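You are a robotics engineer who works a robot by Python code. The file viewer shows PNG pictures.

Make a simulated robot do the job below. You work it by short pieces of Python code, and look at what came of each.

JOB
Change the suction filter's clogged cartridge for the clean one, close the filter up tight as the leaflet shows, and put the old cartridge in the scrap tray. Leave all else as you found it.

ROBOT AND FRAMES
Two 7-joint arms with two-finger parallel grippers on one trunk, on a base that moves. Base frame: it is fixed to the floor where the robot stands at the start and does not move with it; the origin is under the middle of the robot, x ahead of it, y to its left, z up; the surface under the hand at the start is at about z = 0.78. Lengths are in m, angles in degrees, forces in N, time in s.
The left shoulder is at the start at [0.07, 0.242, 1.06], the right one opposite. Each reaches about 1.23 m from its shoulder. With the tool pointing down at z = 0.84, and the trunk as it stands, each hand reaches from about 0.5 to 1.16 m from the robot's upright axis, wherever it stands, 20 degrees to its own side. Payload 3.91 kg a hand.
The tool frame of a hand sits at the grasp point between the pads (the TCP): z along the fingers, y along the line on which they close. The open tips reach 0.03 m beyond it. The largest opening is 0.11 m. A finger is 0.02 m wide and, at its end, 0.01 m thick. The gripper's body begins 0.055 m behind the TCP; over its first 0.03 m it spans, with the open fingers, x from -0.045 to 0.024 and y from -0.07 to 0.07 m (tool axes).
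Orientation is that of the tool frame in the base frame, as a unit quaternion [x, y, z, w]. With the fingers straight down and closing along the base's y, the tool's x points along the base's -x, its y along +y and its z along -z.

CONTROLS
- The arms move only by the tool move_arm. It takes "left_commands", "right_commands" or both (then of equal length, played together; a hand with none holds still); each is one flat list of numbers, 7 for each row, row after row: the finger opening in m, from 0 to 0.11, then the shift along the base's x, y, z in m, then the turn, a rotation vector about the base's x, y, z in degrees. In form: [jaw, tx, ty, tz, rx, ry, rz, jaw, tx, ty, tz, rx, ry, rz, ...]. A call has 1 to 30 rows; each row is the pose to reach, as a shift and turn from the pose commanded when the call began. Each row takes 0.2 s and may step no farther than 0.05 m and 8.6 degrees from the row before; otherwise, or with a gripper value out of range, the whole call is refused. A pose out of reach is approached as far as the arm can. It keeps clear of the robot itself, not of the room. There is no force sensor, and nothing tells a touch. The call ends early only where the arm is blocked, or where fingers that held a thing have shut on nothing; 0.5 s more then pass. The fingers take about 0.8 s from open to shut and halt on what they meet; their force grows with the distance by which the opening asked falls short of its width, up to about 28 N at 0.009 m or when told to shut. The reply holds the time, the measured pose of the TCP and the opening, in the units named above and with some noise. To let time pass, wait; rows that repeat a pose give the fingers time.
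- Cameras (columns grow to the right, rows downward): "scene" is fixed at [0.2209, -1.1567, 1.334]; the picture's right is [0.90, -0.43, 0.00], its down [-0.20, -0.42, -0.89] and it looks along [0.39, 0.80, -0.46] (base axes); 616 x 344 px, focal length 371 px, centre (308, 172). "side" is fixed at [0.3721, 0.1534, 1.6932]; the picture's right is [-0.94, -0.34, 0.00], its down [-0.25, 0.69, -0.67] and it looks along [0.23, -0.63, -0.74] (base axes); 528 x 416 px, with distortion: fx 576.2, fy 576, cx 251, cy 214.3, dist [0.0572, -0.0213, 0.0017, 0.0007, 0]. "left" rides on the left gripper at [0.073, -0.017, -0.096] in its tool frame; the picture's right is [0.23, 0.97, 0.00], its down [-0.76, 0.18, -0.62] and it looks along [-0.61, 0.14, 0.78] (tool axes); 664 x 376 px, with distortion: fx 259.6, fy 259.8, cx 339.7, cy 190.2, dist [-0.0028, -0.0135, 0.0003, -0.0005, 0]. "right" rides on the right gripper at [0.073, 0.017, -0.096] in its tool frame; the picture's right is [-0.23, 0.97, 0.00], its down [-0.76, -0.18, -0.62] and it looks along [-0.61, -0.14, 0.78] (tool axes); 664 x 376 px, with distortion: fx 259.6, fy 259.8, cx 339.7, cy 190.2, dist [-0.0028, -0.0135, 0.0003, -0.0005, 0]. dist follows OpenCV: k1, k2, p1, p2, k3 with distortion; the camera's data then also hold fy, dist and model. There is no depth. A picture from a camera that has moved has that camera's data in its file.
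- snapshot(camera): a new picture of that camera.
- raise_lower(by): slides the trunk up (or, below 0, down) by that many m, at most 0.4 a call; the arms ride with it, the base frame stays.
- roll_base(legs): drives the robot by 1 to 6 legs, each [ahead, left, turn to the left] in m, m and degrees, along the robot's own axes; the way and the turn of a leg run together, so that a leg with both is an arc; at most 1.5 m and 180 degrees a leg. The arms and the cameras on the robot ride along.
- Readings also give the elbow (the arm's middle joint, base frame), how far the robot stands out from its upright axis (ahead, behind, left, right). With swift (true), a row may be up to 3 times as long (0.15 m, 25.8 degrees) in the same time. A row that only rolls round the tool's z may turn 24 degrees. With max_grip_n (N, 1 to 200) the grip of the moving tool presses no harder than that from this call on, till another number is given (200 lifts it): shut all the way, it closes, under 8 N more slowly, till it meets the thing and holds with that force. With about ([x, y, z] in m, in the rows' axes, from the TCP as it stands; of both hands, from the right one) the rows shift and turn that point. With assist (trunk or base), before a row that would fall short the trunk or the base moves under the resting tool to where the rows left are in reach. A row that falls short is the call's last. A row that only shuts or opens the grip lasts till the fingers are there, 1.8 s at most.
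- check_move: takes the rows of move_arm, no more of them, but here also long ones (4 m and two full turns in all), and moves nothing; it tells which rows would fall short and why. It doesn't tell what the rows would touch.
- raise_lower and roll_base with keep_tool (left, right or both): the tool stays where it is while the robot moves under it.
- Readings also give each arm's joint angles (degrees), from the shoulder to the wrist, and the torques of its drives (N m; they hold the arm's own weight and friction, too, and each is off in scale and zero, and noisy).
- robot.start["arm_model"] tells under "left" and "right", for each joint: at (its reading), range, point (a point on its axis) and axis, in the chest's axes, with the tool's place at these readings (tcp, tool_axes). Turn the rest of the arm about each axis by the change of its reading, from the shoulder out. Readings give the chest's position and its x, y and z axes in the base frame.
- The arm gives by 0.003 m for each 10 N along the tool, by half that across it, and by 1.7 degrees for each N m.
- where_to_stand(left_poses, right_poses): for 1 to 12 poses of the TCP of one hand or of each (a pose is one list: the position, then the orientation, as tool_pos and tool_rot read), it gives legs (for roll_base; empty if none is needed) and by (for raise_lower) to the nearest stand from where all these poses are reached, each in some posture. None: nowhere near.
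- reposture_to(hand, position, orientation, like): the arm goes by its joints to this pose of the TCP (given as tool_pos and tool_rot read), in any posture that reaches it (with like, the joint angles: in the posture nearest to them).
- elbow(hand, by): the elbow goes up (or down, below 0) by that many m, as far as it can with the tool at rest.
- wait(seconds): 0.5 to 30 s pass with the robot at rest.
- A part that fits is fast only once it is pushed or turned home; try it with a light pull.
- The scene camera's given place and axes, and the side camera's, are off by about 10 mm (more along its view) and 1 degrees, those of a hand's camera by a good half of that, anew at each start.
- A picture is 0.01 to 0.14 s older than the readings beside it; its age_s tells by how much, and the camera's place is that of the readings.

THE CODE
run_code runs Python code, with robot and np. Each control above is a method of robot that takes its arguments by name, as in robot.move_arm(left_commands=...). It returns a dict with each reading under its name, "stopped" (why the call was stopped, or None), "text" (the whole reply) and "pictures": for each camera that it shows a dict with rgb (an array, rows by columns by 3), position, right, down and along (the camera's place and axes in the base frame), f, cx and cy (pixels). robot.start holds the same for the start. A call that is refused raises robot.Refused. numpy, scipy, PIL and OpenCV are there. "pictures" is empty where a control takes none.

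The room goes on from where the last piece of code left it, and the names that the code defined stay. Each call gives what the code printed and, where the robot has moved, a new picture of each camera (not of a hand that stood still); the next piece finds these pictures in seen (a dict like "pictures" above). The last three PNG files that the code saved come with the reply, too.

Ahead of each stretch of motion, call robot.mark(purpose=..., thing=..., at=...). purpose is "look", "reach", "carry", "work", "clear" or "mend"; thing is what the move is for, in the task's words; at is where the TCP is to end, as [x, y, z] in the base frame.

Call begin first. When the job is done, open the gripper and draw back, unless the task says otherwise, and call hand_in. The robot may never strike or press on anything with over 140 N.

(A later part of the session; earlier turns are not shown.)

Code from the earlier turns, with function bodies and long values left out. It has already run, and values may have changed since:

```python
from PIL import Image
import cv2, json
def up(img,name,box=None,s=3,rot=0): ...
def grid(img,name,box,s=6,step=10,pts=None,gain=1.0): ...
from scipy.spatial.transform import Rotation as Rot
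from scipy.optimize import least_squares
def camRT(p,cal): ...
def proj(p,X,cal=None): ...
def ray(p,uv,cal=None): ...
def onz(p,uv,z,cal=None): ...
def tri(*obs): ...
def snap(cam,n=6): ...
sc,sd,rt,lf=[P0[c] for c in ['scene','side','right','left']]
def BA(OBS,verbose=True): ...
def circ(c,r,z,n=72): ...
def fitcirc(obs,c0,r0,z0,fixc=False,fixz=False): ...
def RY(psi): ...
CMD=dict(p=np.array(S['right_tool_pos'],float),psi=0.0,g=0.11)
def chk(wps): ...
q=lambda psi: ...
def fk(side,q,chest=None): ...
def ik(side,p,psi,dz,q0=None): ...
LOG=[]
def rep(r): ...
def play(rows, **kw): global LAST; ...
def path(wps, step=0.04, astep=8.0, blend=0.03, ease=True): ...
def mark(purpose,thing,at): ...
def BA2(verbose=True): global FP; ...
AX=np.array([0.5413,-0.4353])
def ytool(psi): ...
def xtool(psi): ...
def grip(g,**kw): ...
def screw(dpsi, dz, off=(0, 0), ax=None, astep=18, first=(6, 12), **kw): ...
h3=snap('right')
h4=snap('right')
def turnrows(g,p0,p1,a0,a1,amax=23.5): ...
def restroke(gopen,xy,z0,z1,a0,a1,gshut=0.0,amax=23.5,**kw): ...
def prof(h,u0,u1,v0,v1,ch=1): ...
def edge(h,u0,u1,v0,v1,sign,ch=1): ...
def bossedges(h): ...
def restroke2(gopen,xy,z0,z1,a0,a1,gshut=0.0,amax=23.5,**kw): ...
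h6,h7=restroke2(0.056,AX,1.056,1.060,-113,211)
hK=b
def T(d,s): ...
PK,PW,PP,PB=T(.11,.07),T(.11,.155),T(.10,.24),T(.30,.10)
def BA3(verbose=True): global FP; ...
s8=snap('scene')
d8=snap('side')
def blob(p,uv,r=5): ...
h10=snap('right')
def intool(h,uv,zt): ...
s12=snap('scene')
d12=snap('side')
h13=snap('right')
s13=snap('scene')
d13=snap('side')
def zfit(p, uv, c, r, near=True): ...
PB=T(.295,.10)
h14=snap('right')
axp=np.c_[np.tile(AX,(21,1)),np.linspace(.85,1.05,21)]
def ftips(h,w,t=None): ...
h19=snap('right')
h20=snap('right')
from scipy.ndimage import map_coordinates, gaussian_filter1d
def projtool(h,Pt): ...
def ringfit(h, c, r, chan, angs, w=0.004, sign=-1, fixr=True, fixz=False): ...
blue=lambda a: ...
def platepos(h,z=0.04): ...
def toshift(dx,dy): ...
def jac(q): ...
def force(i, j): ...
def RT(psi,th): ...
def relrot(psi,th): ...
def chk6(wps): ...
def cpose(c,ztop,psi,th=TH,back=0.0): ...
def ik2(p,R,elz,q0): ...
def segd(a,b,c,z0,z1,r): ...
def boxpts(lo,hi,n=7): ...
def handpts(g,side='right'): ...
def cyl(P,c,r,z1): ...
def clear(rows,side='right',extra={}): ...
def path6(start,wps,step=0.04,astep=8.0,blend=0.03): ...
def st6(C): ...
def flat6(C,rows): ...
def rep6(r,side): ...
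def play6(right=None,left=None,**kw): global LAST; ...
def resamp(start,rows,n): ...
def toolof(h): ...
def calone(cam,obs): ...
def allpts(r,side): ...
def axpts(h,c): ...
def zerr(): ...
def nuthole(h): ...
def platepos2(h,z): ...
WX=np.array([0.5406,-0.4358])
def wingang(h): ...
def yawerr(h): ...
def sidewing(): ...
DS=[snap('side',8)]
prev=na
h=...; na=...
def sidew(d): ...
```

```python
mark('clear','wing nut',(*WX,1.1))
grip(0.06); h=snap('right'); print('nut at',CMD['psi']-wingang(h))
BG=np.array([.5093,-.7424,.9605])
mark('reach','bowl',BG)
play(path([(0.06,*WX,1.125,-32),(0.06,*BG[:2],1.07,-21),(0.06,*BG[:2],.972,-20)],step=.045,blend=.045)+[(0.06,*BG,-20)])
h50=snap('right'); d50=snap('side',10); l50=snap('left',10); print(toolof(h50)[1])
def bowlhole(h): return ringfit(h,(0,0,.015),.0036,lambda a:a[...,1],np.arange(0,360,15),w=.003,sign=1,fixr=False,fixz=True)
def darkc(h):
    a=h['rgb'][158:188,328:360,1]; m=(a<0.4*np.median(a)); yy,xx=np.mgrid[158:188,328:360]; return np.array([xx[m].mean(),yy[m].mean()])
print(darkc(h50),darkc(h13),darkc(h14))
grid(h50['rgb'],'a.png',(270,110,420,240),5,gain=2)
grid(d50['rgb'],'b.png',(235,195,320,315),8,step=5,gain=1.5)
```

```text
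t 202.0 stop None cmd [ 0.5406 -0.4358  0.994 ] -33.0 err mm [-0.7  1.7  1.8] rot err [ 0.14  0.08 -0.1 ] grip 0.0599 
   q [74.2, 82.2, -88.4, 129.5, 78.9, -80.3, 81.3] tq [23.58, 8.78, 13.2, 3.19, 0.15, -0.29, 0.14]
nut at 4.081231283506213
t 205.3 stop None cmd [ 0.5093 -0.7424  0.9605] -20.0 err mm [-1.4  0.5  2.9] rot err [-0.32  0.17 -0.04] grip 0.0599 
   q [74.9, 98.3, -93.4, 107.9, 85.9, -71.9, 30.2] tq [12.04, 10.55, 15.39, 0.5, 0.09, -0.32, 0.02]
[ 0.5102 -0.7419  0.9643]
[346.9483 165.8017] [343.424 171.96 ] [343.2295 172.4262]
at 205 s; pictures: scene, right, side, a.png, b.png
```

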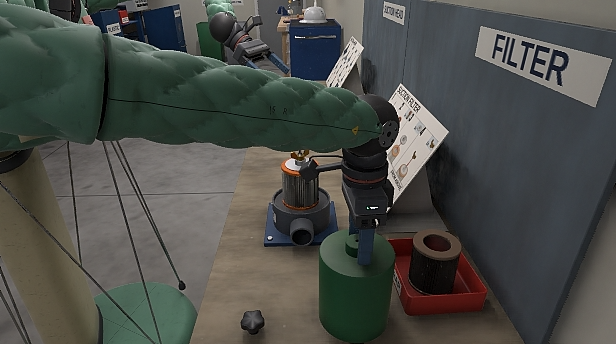

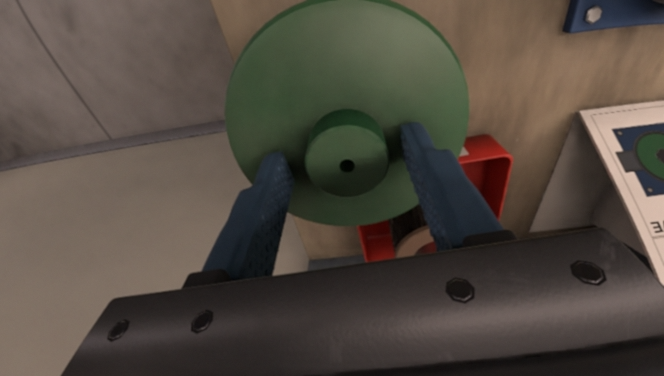

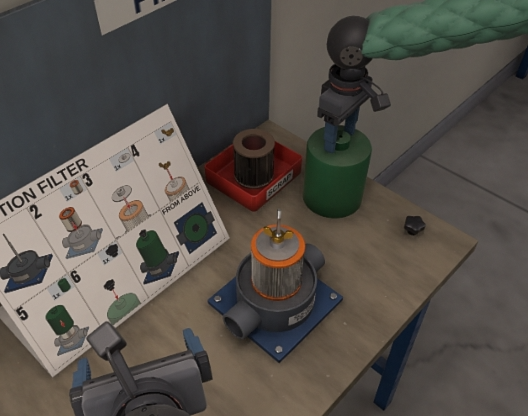

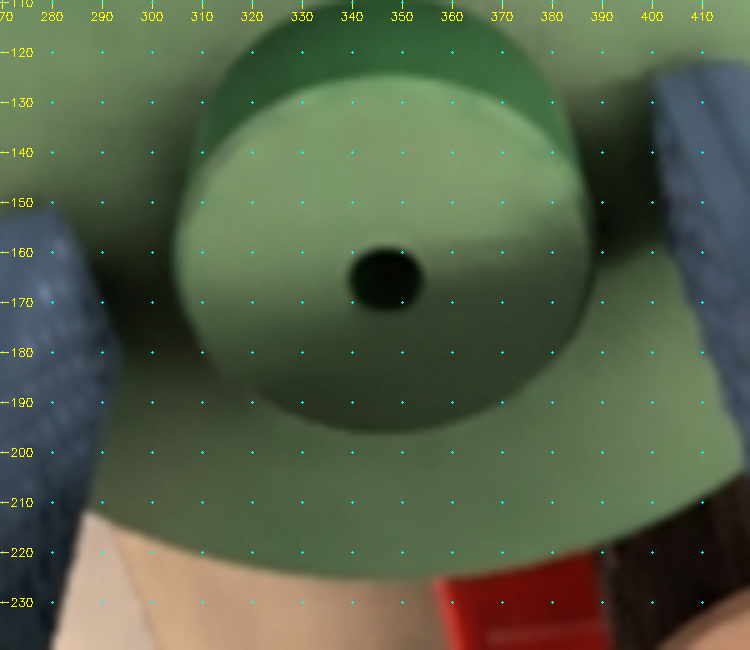

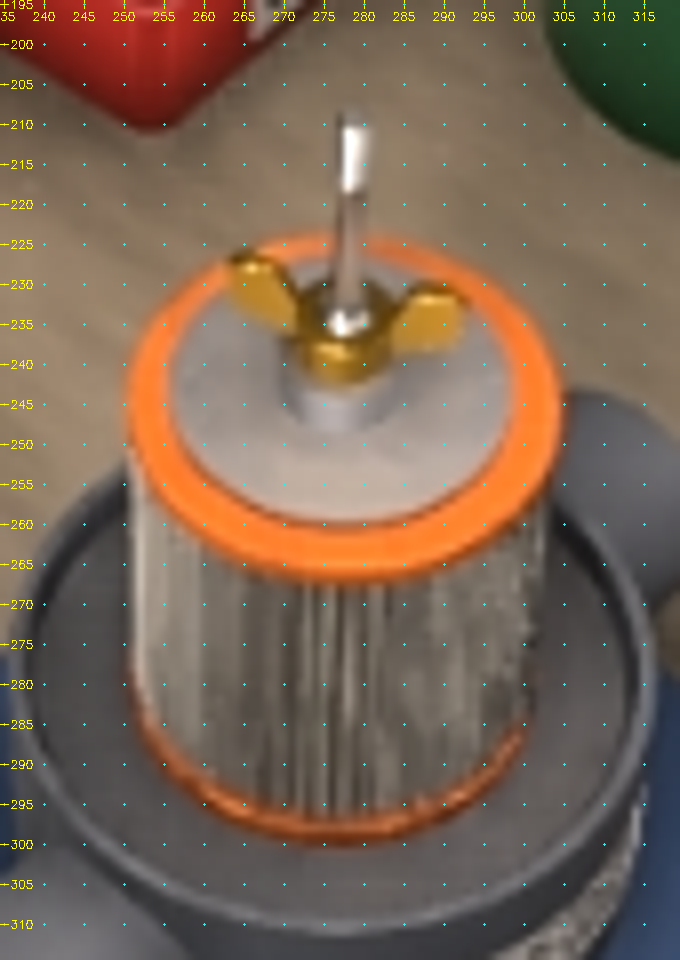

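```python
d=intool(h50,darkc(h50)-[0,.3],.0153)-intool(h13,darkc(h13),.015); print(d)
p=CMD['p'][:2]+toshift(d[0],d[1])
play([(0.052,*p,BG[2]-.0003,-20),(0,*p,BG[2]-.0003,-20)])
h51=snap('right'); d=intool(h51,darkc(h51),.015)-intool(h13,darkc(h13),.015); print(darkc(h51),d)
assert np.linalg.norm(d)<.003 and LAST['right_grip_width']>.038
BX2=np.array([0.5420,-0.4360])-d[0]*xtool(40)-d[1]*ytool(40)
mark('carry','bowl: over the cartridge onto the base',(*BX2,1.033))
play(path([(0,*p,1.10,-18),(0,*(AX+.5*(PB-AX)),1.26,15),(0,*BX2,1.28,39),(0,*BX2,1.088,40)],step=.037,blend=.04)+[(0,*BX2,1.080,40)])
h52=snap('right',10); s52=snap('scene',12); d52=snap('side',12); print(toolof(h52)[1],darkc(h52))
grid(s52['rgb'],'a.png',(260,95,345,230),8,step=5,gain=1.5)
grid(d52['rgb'],'b.png',(225,160,335,320),7,step=5,gain=1.5)
```

```text
[0.003  0.0024 0.0003]
t 206.6 stop None cmd [ 0.5073 -0.7391  0.9602] -20.0 err mm [0.1 1.6 3.5] rot err [-0.19  0.27 -0.04] grip 0.0396 
   q [74.7, 98.5, -93.3, 108.4, 85.9, -71.6, 30.6] tq [11.52, 12.21, 15.81, 0.32, 0.04, -0.3, 0.12]
[342.575  169.1667] [ 0.0017 -0.      0.    ]
t 211.1 stop None cmd [ 0.5432 -0.4349  1.08  ] 40.0 err mm [-2.1  0.5  1.4] rot err [ 0.04 -0.11  0.13] grip 0.0396 
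   q [78.0, 83.2, -81.6, 131.1, 86.1, -88.0, 7.7] tq [25.32, 7.92, 16.05, 1.39, 0.47, -0.44, -0.13]
[ 0.5431 -0.435   1.0818] [342.5969 168.8295]
at 211 s; pictures: scene, right, side, a.png, b.png
```

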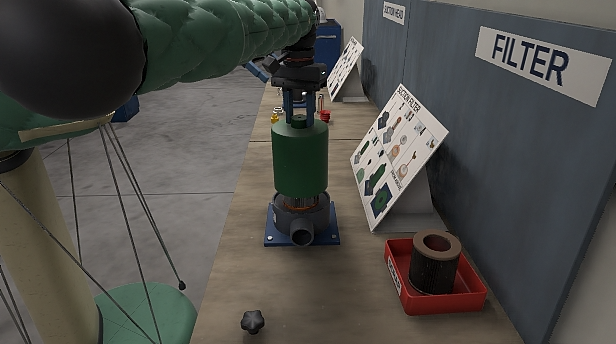

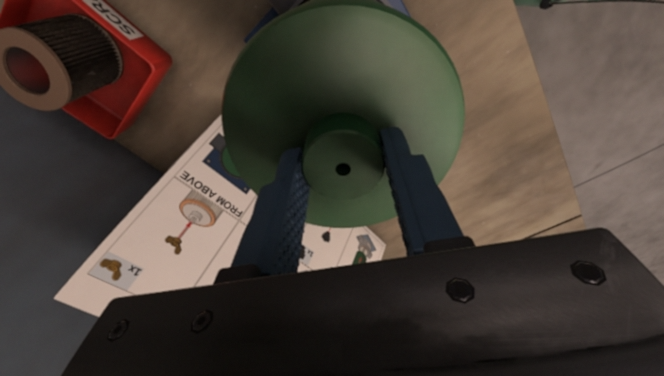

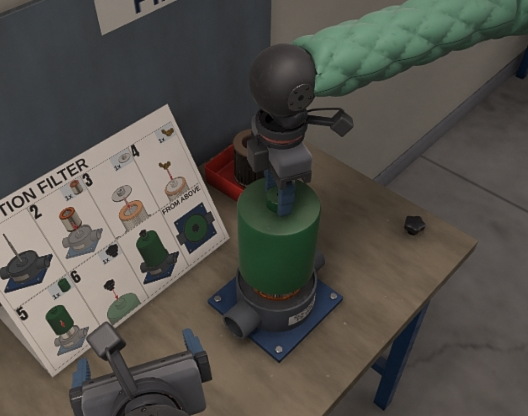

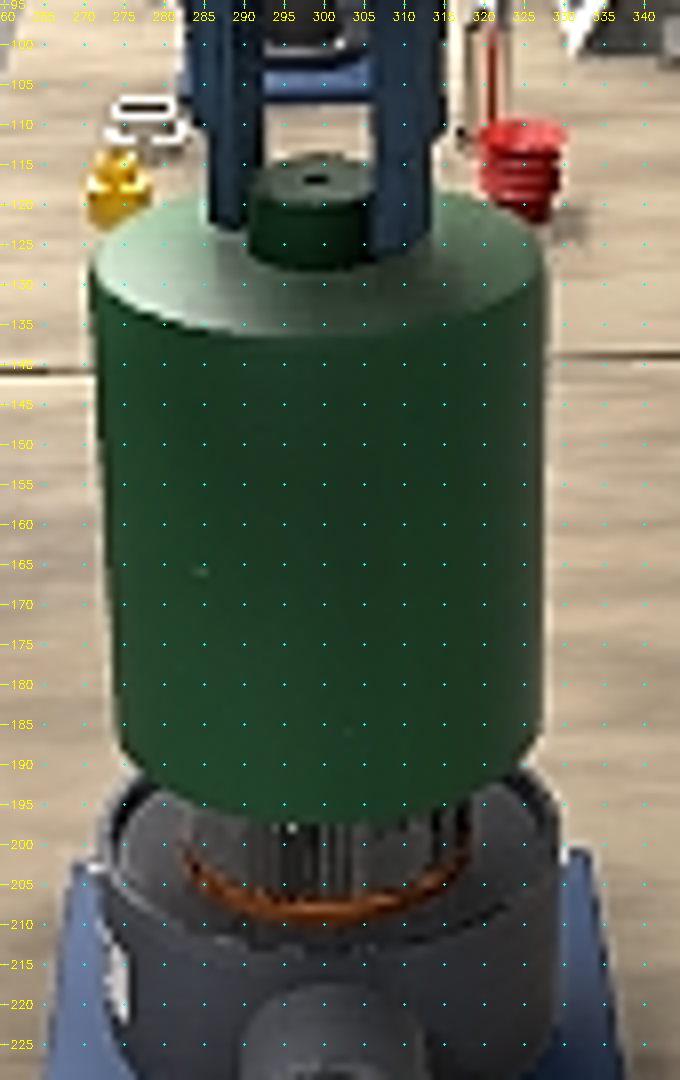

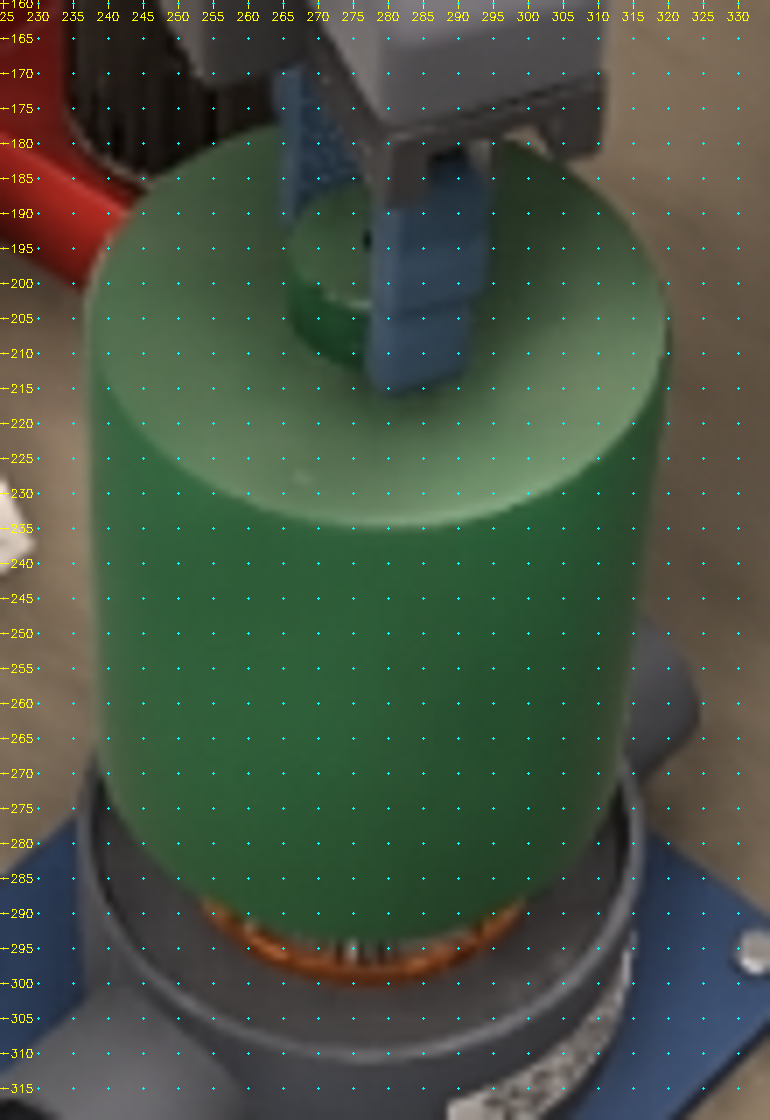

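```python
def edgefind(img,P0_,P1_,sign):
    t=np.linspace(0,1,61)[:,None]; p=P0_+(P1_-P0_)*t
    f=gaussian_filter1d(map_coordinates(img,[p[:,1],p[:,0]],order=3,mode='nearest'),4,order=1)*sign
    i=np.argmax(f); w=np.clip(f-0.6*f[i],0,None); return (p*w[:,None]).sum(0)/w.sum()
def bowlfit(pics,z,c=AX,r=.0638):
    E=[]
    for p in pics:
        a=p['rgb']; t,_=ray(p,(0,0)); v=t[:2]-c; D=np.linalg.norm(v); a0=np.arctan2(v[1],v[0]); ts=np.arccos(r/D)
        chan=a.mean(2) if p['cam']=='scene' else a[...,0]-a[...,1]
        for sg in (1,-1):
            for dz in np.arange(.006,.05,.004):
                an=a0+sg*ts; q=proj(p,[[*(c+rr*np.array([np.cos(an),np.sin(an)])),z-dz] for rr in (r-.006,r+.006)]); E.append((p,'s',edgefind(chan,q[0],q[1],1)))
        for an in a0+np.radians(np.arange(-40,41,5)):
            q=proj(p,[[*(c+r*np.array([np.cos(an),np.sin(an)])),zz] for zz in (z-.007,z+.007)]); E.append((p,'t',edgefind(a.mean(2),q[0],q[1],1)))
    def res(v):
        o=[]
        for p,k,uv in E:
            t,d=ray(p,uv); d=d[0]; rr=v[3] if p['cam']=='scene' else v[4]
            if k=='s': n=np.array([-d[1],d[0]])/np.hypot(d[0],d[1]); o.append(abs(n@(v[:2]-t[:2]))-rr)
            else: o.append(zfit(p,uv,v[:2],r)-v[2])
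        return np.array(o)*1000
    s=least_squares(res,[*c,z,r,r],x_scale=.01,loss='soft_l1',f_scale=.3); return s.x*1000
ref=bowlfit([s8,d8],.997); print('ref',ref); print('start',bowlfit([sc,sd],.997)-ref); print('gripped',bowlfit([s12,d12],.997)-ref); print('lifted',bowlfit([s13,d13],1.067)-ref)
now=bowlfit([s52,d52],1.045)-ref; print('now',now)
```

```text
ref [ 540.6156 -435.4313  997.7575   64.4629   64.6661]
start [ 0.0384  0.0024 -0.0116  0.0139 -0.0727]
gripped [ 0.5636 -0.4793  0.1129 -0.2194 -0.0343]
lifted [ 2.0355  0.4557 70.1794  0.4466  0.071 ]
now [ 1.1835 -0.2344 47.4502  0.4372 -0.0142]
at 211 s; pictures: none, as the robot has not moved
```

```python
BX2=BX2+[-.0011,.0002]
play([(0,*BX2,z,40) for z in (1.077,1.073,1.069,1.066)])
s53=snap('scene',10); d53=snap('side',10); now=bowlfit([s53,d53],1.032)-ref; print(now,force(-1,-2))
h53=snap('right'); print(darkc(h53))
```

```text
t 212.2 stop None cmd [ 0.5421 -0.4347  1.066 ] 40.0 err mm [-2.   1.3  2.8] rot err [0.   0.   0.13] grip 0.0396 
   q [76.9, 83.2, -82.1, 131.2, 85.0, -87.0, 7.9] tq [27.19, 8.76, 16.02, 1.13, 0.28, -0.27, -0.05]
[-0.3653  0.3538 34.9236  0.439   0.0421] (array([ 1.1, -0.2,  1.2]), array([ 1.06,  0.89, -0.8 ,  0.16, -0.  ,  0.05,  0.08]))
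[342.6279 168.8682]
at 212 s; pictures: scene, right, side
```

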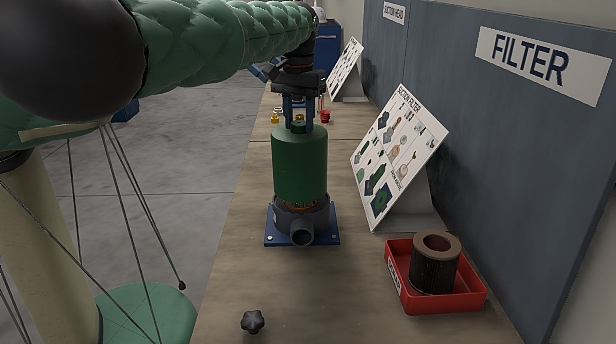

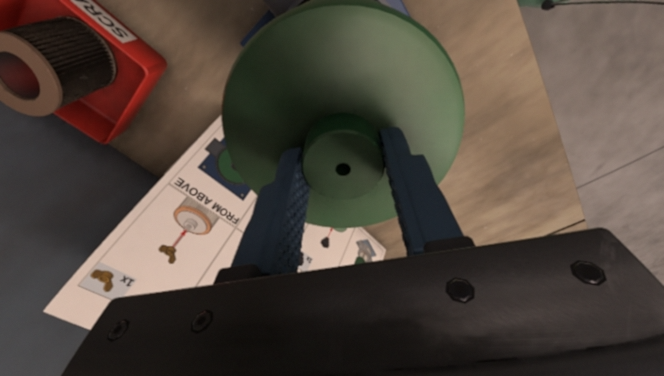

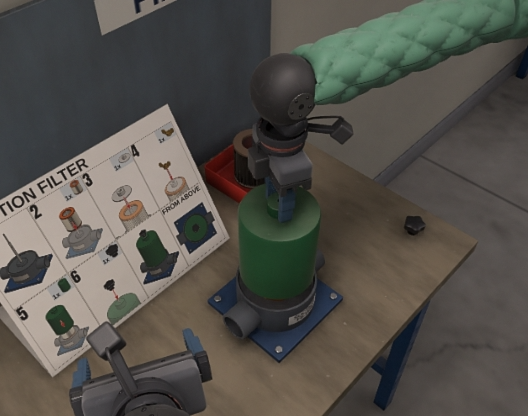

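```python
BX2=BX2+[.0003,-.0003]
play([(0,*BX2,z,40) for z in (1.063,1.059)]); h,e=zerr(); F=force(-1,-2)[0]; print(e,F)
if e<5 and F[2]>-8:
    play([(0,*BX2,z,40) for z in (1.053,1.046,1.041,1.037,1.033,1.0295)]); h54,e=zerr(); print(e,force(-1,-2))
    s54=snap('scene',10); d54=snap('side',10); print(bowlfit([s54,d54],.998)-ref)
    grid(h54['rgb'],'a.png',(270,110,420,240),6,gain=2)
    grid(d54['rgb'],'b.png',(225,180,335,340),6,step=5,gain=1.5)
```

```text
t 213.0 stop None cmd [ 0.5424 -0.435   1.059 ] 40.0 err mm [-1.4  1.8  2.1] rot err [ 0.04 -0.11  0.13] grip 0.0396 
   q [76.3, 83.1, -82.4, 131.1, 84.3, -86.3, 7.9] tq [26.33, 8.19, 15.79, 1.35, 0.32, -0.45, 0.09]
2.17316305523374 [-0.8 -0.2 -0.7]
t 214.5 stop None cmd [ 0.5424 -0.435   1.0295] 40.0 err mm [-0.2  2.1  3.8] rot err [-0.07 -0.15  0.13] grip 0.0396 
   q [74.0, 82.7, -83.5, 130.5, 81.7, -84.0, 8.0] tq [22.9, 9.66, 14.27, 2.49, 0.54, -0.34, 0.05]
4.084427993683359 (array([-1.1,  1. , -4.1]), array([-1.22,  1.99,  0.55,  0.63, -0.07,  0.12, -0.04]))
[0.4449 0.3283 0.077  0.4182 0.0252]
at 215 s; pictures: scene, right, side, a.png, b.png
```

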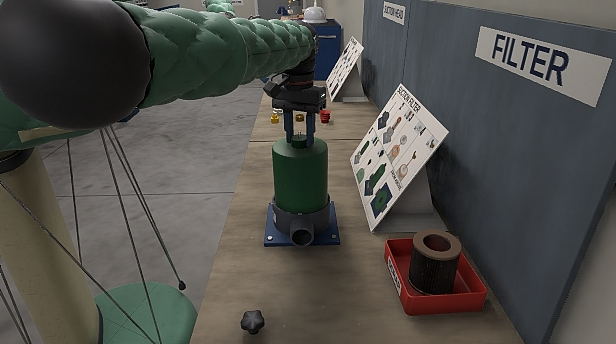

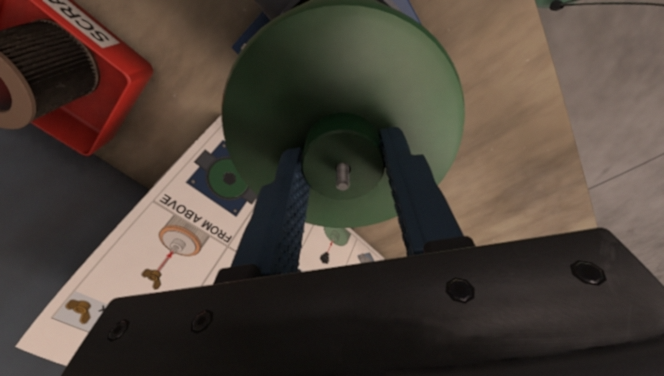

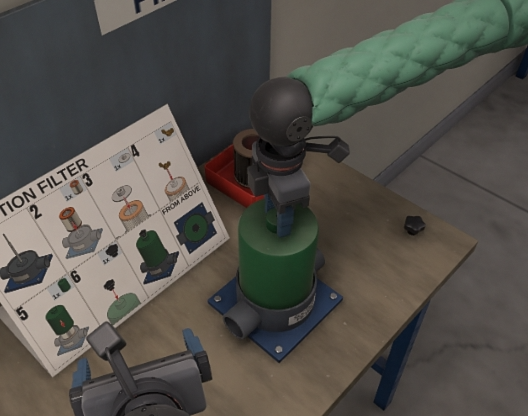

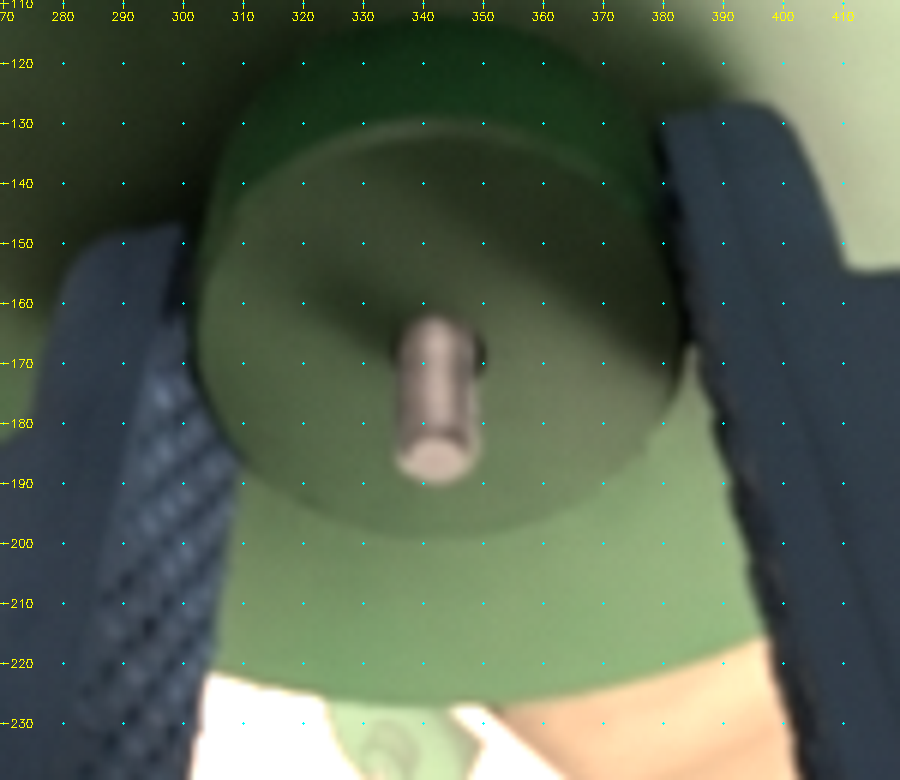

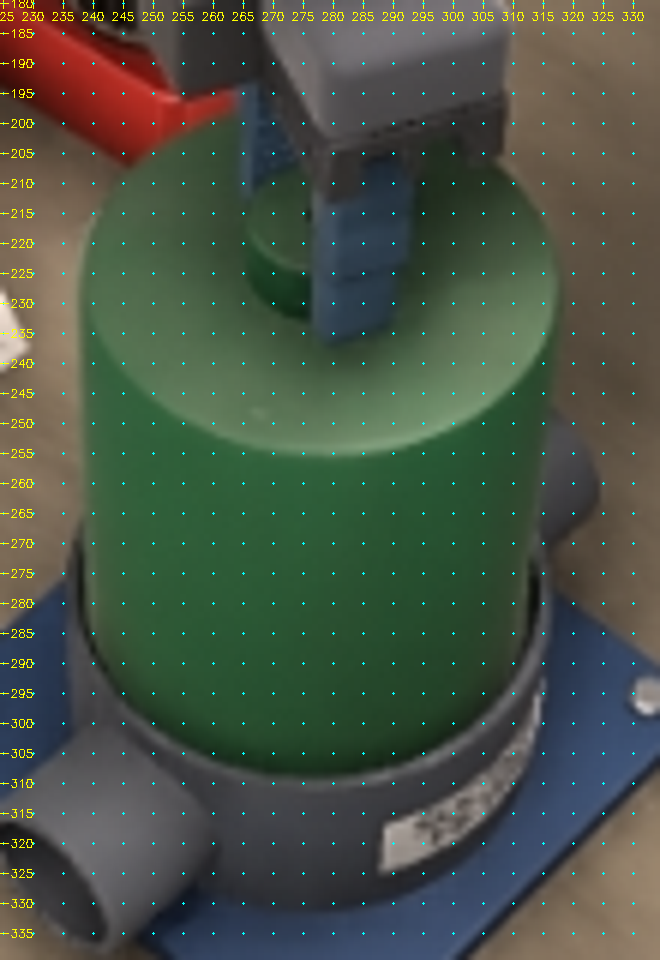

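```python
mark('clear','bowl',(*BX2,1.1))
grip(0.06)
mark('reach','star knob',(*PK,.816))
play(path([(0.06,*BX2,1.125,43),(0.062,*(AX+0.6*(PK-AX)),1.09,85),(0.062,*PK,0.93,122),(0.062,*PK,.824,125)],step=.045,blend=.045))
h55=snap('right'); s55=snap('scene',10); d55=snap('side',10); print(toolof(h55)[1],bowlfit([s55,d55],.998)-ref)
print('knob on bench',toolof(h10)[1])
grid(h55['rgb'],'a.png',(270,100,420,230),7,gain=2.2)
grid(h10['rgb'],'b.png',(270,100,420,230),7,gain=2.2)
```

```text
t 215.5 stop None cmd [ 0.5424 -0.435   1.0295] 40.0 err mm [-1.9  2.   4. ] rot err [-0.11 -0.04  0.13] grip 0.0595 
   q [73.9, 82.6, -83.5, 130.4, 81.7, -83.9, 7.9] tq [23.84, 9.39, 13.85, 2.22, 0.31, -0.35, -0.09]
t 219.7 stop None cmd [ 0.3279 -0.6944  0.824 ] 125.0 err mm [-2.  -0.9  4. ] rot err [ 0.15 -0.21  0.13] grip 0.0626 
   q [67.4, 107.5, -110.2, 119.7, 72.7, -50.2, -108.0] tq [-0.89, 15.36, 11.09, 2.76, 0.23, -0.43, 0.05]
[ 0.3262 -0.6945  0.8288] [ 0.3624  0.2018 -0.1008  0.4249 -0.0333]
knob on bench [ 0.3264 -0.6935  0.8182]
at 220 s; pictures: scene, right, side, a.png, b.png
```

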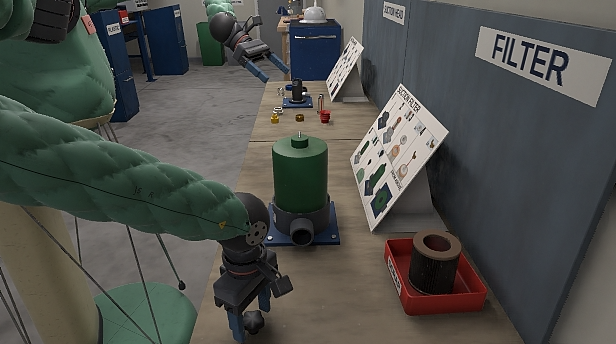

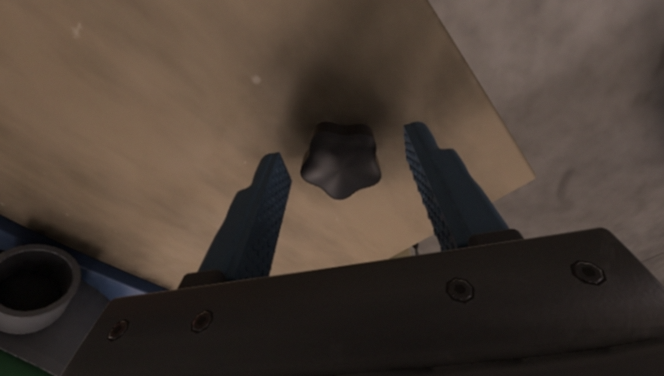

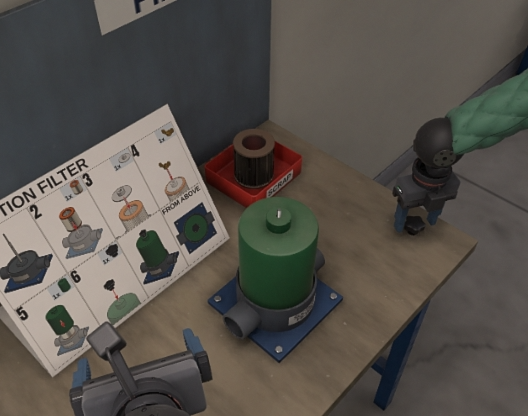

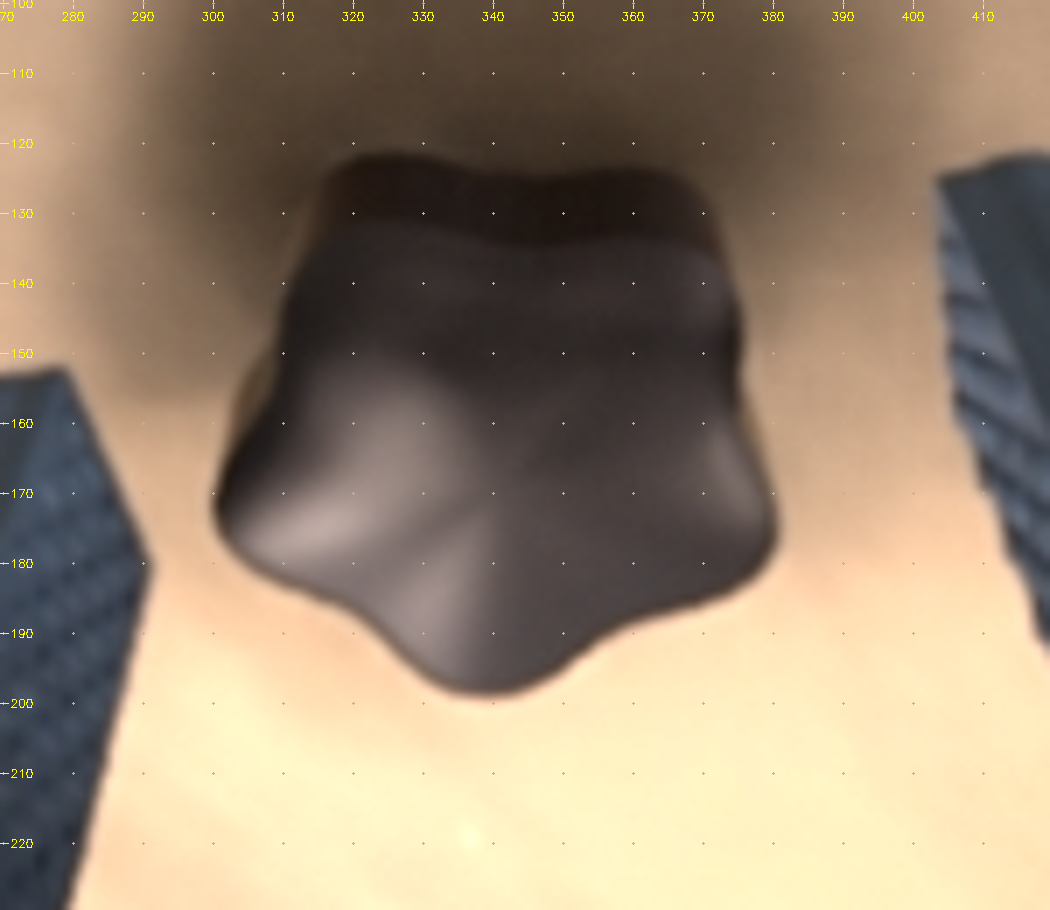

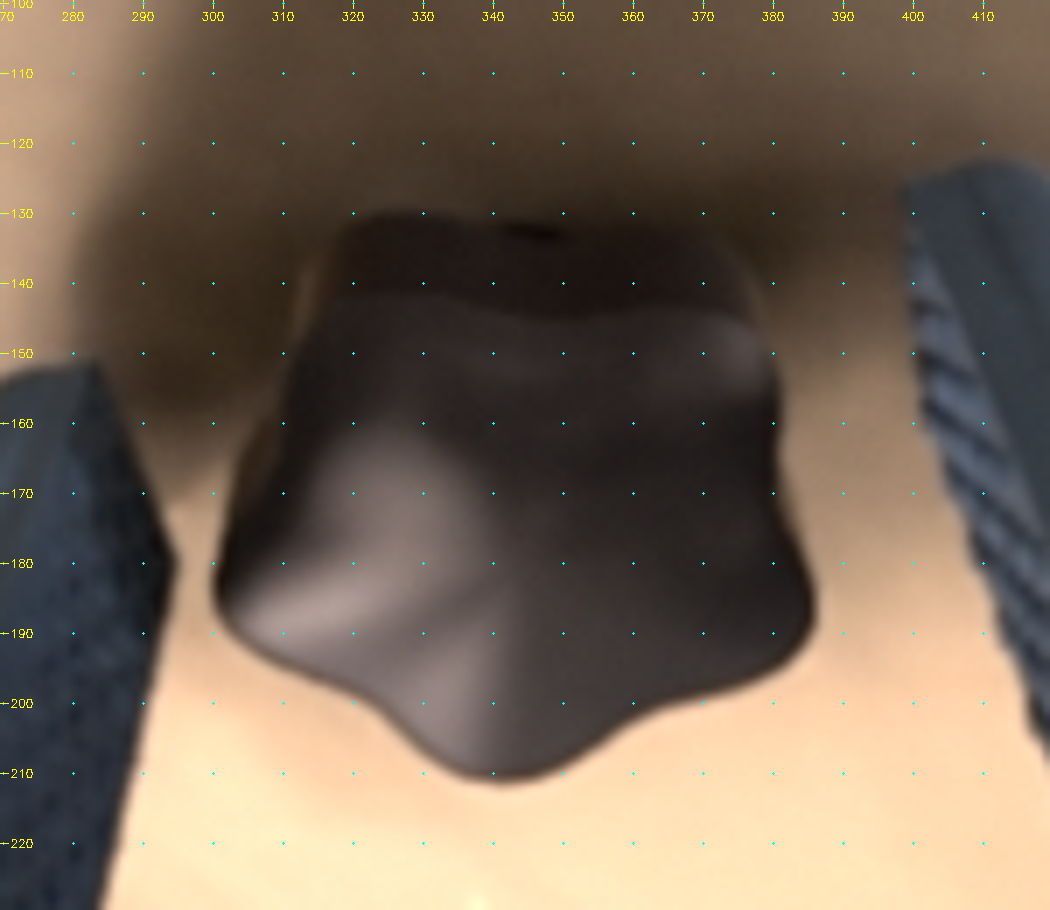

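```python
def outline(h,z,angs):
    img=h['rgb'].mean(2); uv=[]
    for a in np.radians(angs):
        q=projtool(h,[[rr*np.cos(a),rr*np.sin(a),z] for rr in (.013,.028)]); uv.append(edgefind(img,q[0],q[1],1))
    return np.array(uv)
AN=np.arange(95,266,3); Qr=intool(h10,outline(h10,.009,AN),.009)[:,:2]
def starfit(Q):
    def res(v):
        d=Q-v[:2]; an=np.arctan2(d[:,1],d[:,0]); return (np.linalg.norm(d,axis=1)-v[2]-v[3]*np.cos(5*(an-v[4])))*1000
    s=least_squares(res,[0,0,.02,.002,np.radians(-90)],x_scale=.01,loss='soft_l1',f_scale=.2); return s.x,np.median(abs(s.fun))
sv,e=starfit(Qr); print(sv[:4]*1000,np.degrees(sv[4]),e)
def knobfit(h,z,angs=AN,fixz=False,ph=None):
    uv=outline(h,z,angs); best=None
    for p0 in np.radians([-90,-66,-42]):
        def res(v):
            d=intool(h,uv,z if fixz else v[2])[:,:2]-v[:2]; an=np.arctan2(d[:,1],d[:,0]); return (np.linalg.norm(d,axis=1)-sv[2]-sv[3]*np.cos(5*(an-v[3])))*1000
        s=least_squares(res,[0,0,z,p0],x_scale=.01,loss='cauchy',f_scale=.2)
        if best is None or s.cost<best.cost: best=s
    return np.r_[best.x[:3]*1000,np.degrees(best.x[3])%72,np.median(abs(best.fun))]
k55=knobfit(h55,.019); AG=np.arange(135,240,3)
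print(k55,[knobfit(h,.009,AG,True) for h in (h3,h4,h6,h7,hK)])
kc=np.mean([knobfit(h,.009,AG,True)[:2] for h in (h3,h4)],0)
d=(k55[:2]-kc)/1000; print(d); assert np.linalg.norm(d)<.004
p=CMD['p'][:2]+toshift(*d); zk=0.8145
play([(0.056,*p,zk+.002,125),(0.054,*p,zk,125),(0,*p,zk,125)])
h56=snap('right'); print(toolof(h56)[1],knobfit(h56,.009,AG,True),knobfit(h56,.009,AG))
```

```text
[ 0.9466  0.1332 19.3758  1.9888] -90.79028347656025 0.06870435737602407
[ 1.3855 -0.9996 18.582  53.2681  0.0568] [array([  0.3072,   1.4146, -37.6834,  61.5665,   0.1373]), array([ 0.569 ,  0.8167,  9.    , 57.7793,  0.0653]), array([ 0.4726,  0.3119, 27.026 , 56.4845,  0.0978]), array([ 0.528 ,  0.1798,  9.    , 54.9581,  0.0472]), array([-0.4319,  0.0696,  9.    , 53.8243,  0.0614])]
[ 0.0009 -0.0021]
t 222.4 stop None cmd [ 0.3302 -0.694   0.8145] 125.0 err mm [-1.7 -0.8  3.7] rot err [-0.05  0.15  0.08] grip 0.0399 
   q [66.8, 106.3, -110.5, 118.9, 72.1, -49.7, -107.1] tq [-1.22, 16.31, 10.59, 3.77, 0.16, -0.38, -0.01]
[ 0.3283 -0.6944  0.8184] [-0.29    0.2685  9.     54.7454  0.0322] [ 90.1461  15.6796 -88.1209  37.3688   0.    ]
at 222 s; pictures: scene, right, side
```

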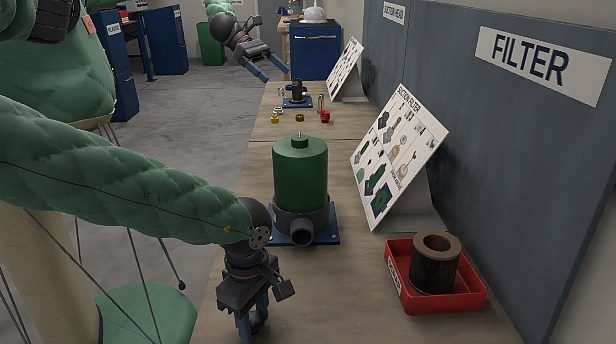

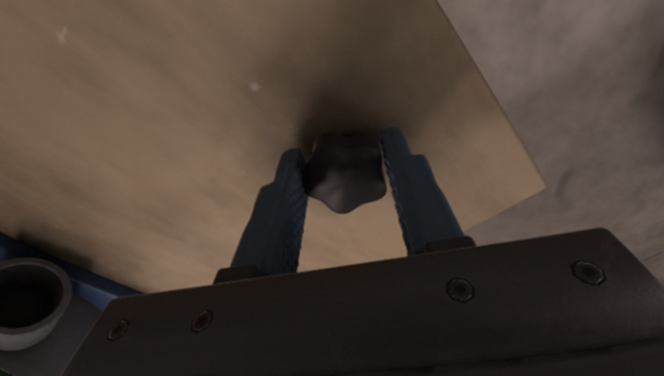

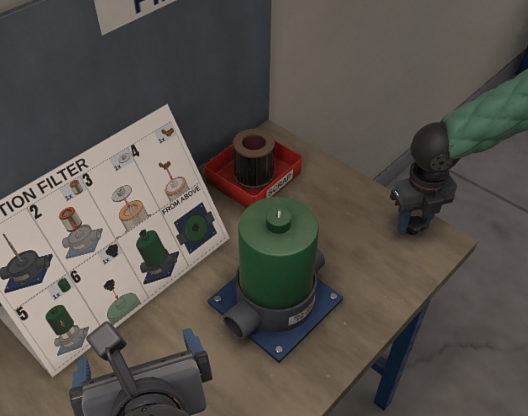

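```python
KX=np.array([0.5415,-0.4362])+0.001*xtool(211)
mark('carry','star knob: onto the stud',(*KX,1.061))
play(path([(0,*p,0.95,130),(0,*(AX+0.6*(PK-AX)),1.11,172),(0,*KX,1.12,209),(0,*KX,1.080,211)],step=.045,blend=.05)+[(0,*KX,1.0735,211)])
h57=snap('right',10); s57=snap('scene',12); d57=snap('side',12); l57=snap('left',12); t57=toolof(h57)[1]; print(t57)
def bowltool(h,z): return ringfit(h,(0,0,z),.0638,lambda a:a[...,0]-a[...,1],np.r_[np.arange(-110,-49,4),np.arange(60,111,4)],w=.005,sign=1)
def bowltoolz(h): 
    z=toolof(h)[1][2]-.997; return ringfit(h,(0,0,z),.0638,lambda a:a[...,0]-a[...,1],np.r_[np.arange(-110,-49,4),np.arange(60,111,4)],w=.005,sign=1,fixz=True,fixr=False)
for h in (h3,h4,h6,h7,hK,h57): print(bowltool(h,toolof(h)[1][2]-.997)*1000,(toolof(h)[1][2]-.997)*1000)
print(knobfit(h57,.009,AG,True))
pts=np.vstack([circ(AX,.009,t57[2]-.0387,24),axp])
grid(s57['rgb'],'a.png',(280,105,320,150),20,step=5,pts=proj(sc,pts),gain=1.6)
grid(d57['rgb'],'b.png',(255,175,305,235),16,step=5,pts=proj(sd,pts),gain=1.8)
grid(h57['rgb'],'c.png',(230,0,460,230),4,gain=1.6)
```

```text
t 226.1 stop None cmd [ 0.5424 -0.4357  1.0735] 211.0 err mm [-1.3  3.9  1.6] rot err [ 0.36 -0.02  0.1 ] grip 0.0399 
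   q [74.6, 83.2, -78.7, 131.1, 85.8, -87.7, -163.3] tq [24.05, 9.08, 15.17, 1.07, 0.32, -0.34, -0.02]
[ 0.5406 -0.4348  1.0761]
[ 0.87    0.109  62.1051 63.8     0.1757] 60.64304064644877
[-0.0224 -0.1842 62.8726 63.8     0.1806] 61.7730683629617
[ 1.2349  0.1653 63.3044 63.8     0.1356] 61.89738602150208
[ 0.5444 -0.1618 63.9919 63.8     0.1681] 62.77547830473018
[-0.0539  0.3428 70.1242 63.8     0.1622] 68.74462633577171
[-1.1825  1.0858 80.0864 63.8     0.1505] 79.10378359593906
[-0.284   0.4063  9.     54.855   0.0743]
at 226 s; pictures: scene, right, side, a.png, b.png, c.png
```

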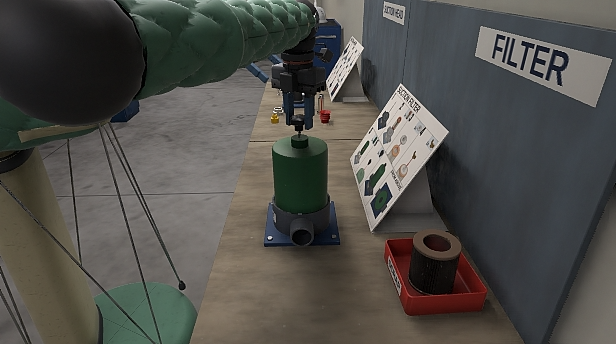

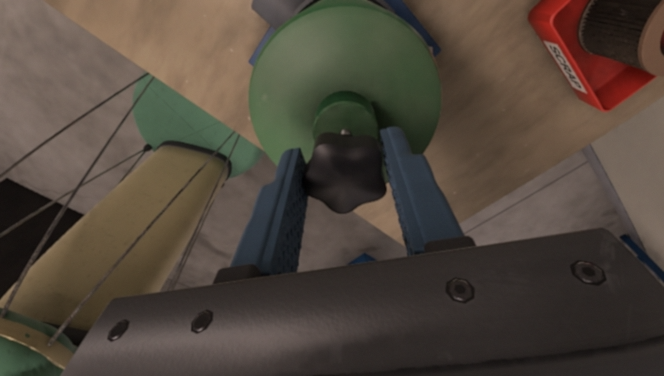

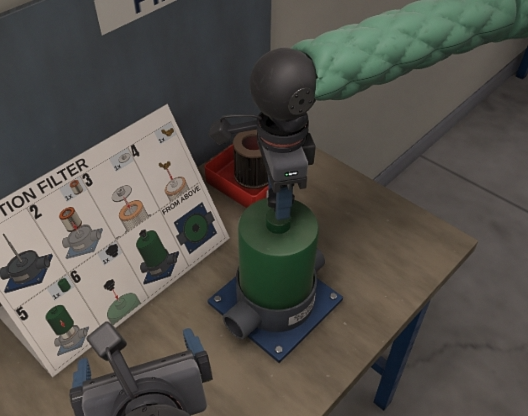

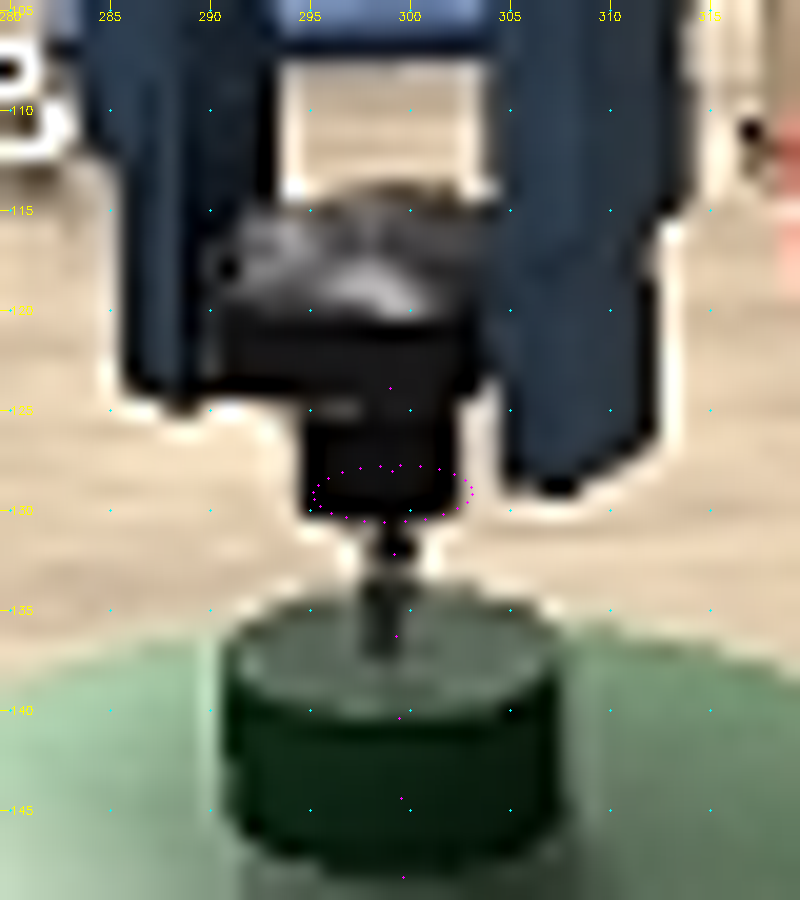

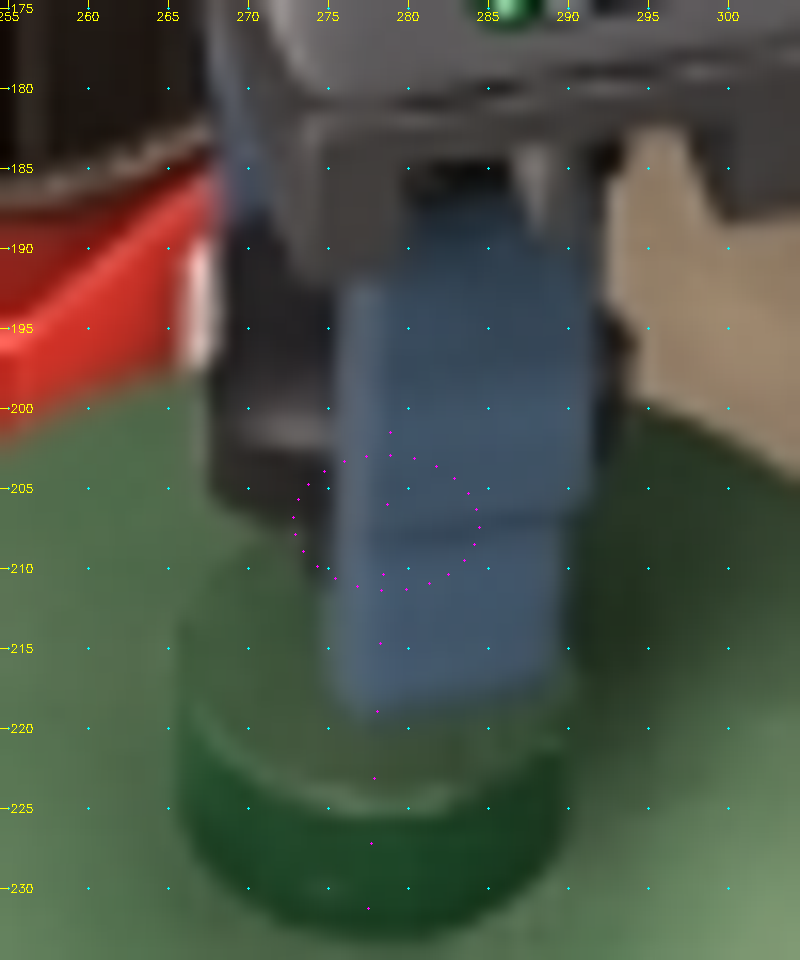

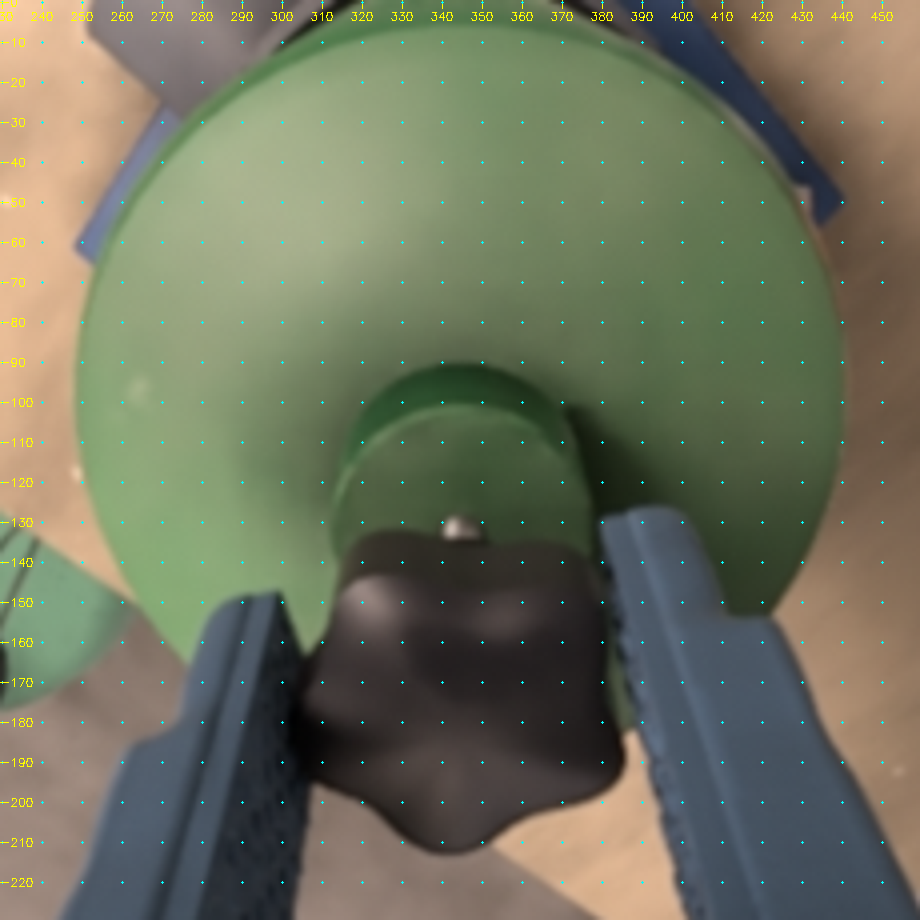

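```python
KX=KX+[.0008,-.0005]
play([(0,*KX,z,211) for z in (1.0725,1.069,1.066)]); h,e=zerr(); F=force(-1,-2)[0]; print(e,F,bowltool(h,.072)*1000)
if e<4.8 and F[2]>-7:
    play([(0,*KX,z,211) for z in (1.062,1.059,1.0568)]); h,e=zerr(); print(e,force(-1,-3),bowltool(h,.065)*1000,np.array(bossedges(h)))
h58=h; s58=snap('scene',10)
grid(s58['rgb'],'a.png',(270,100,330,155),16,step=5,gain=1.6)
grid(h58['rgb'],'c.png',(250,70,450,230),5,gain=1.6)
```

```text
t 226.9 stop None cmd [ 0.5432 -0.4362  1.066 ] 211.0 err mm [-1.7  2.3  2.8] rot err [ 0.36 -0.02  0.1 ] grip 0.0399 
   q [74.0, 83.2, -79.0, 130.8, 85.2, -87.1, -163.5] tq [23.49, 10.53, 13.7, 2.06, -0.01, -0.43, -0.04]
2.678164824875706 [-0.2 -0.8 -2. ] [-1.2256 -0.7044 73.2312 63.8     0.1881]
t 227.8 stop None cmd [ 0.5432 -0.4362  1.0568] 211.0 err mm [-1.5  2.4  5.5] rot err [0.16 0.28 0.1 ] grip 0.0399 
   q [73.5, 82.9, -79.2, 130.6, 84.7, -86.9, -163.4] tq [21.66, 9.62, 12.0, 0.16, -0.19, -0.67, 0.03]
5.665200246869118 (array([ 0.5, -2.6, -6.5]), array([ 0.52, -0.34, -0.39,  0.49, -0.12, -0.03,  0.05])) [-1.3513 -0.2185 66.8865 63.8     0.1595] [ 97.97 110.32 213.13]
at 228 s; pictures: scene, right, side, a.png, c.png
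```

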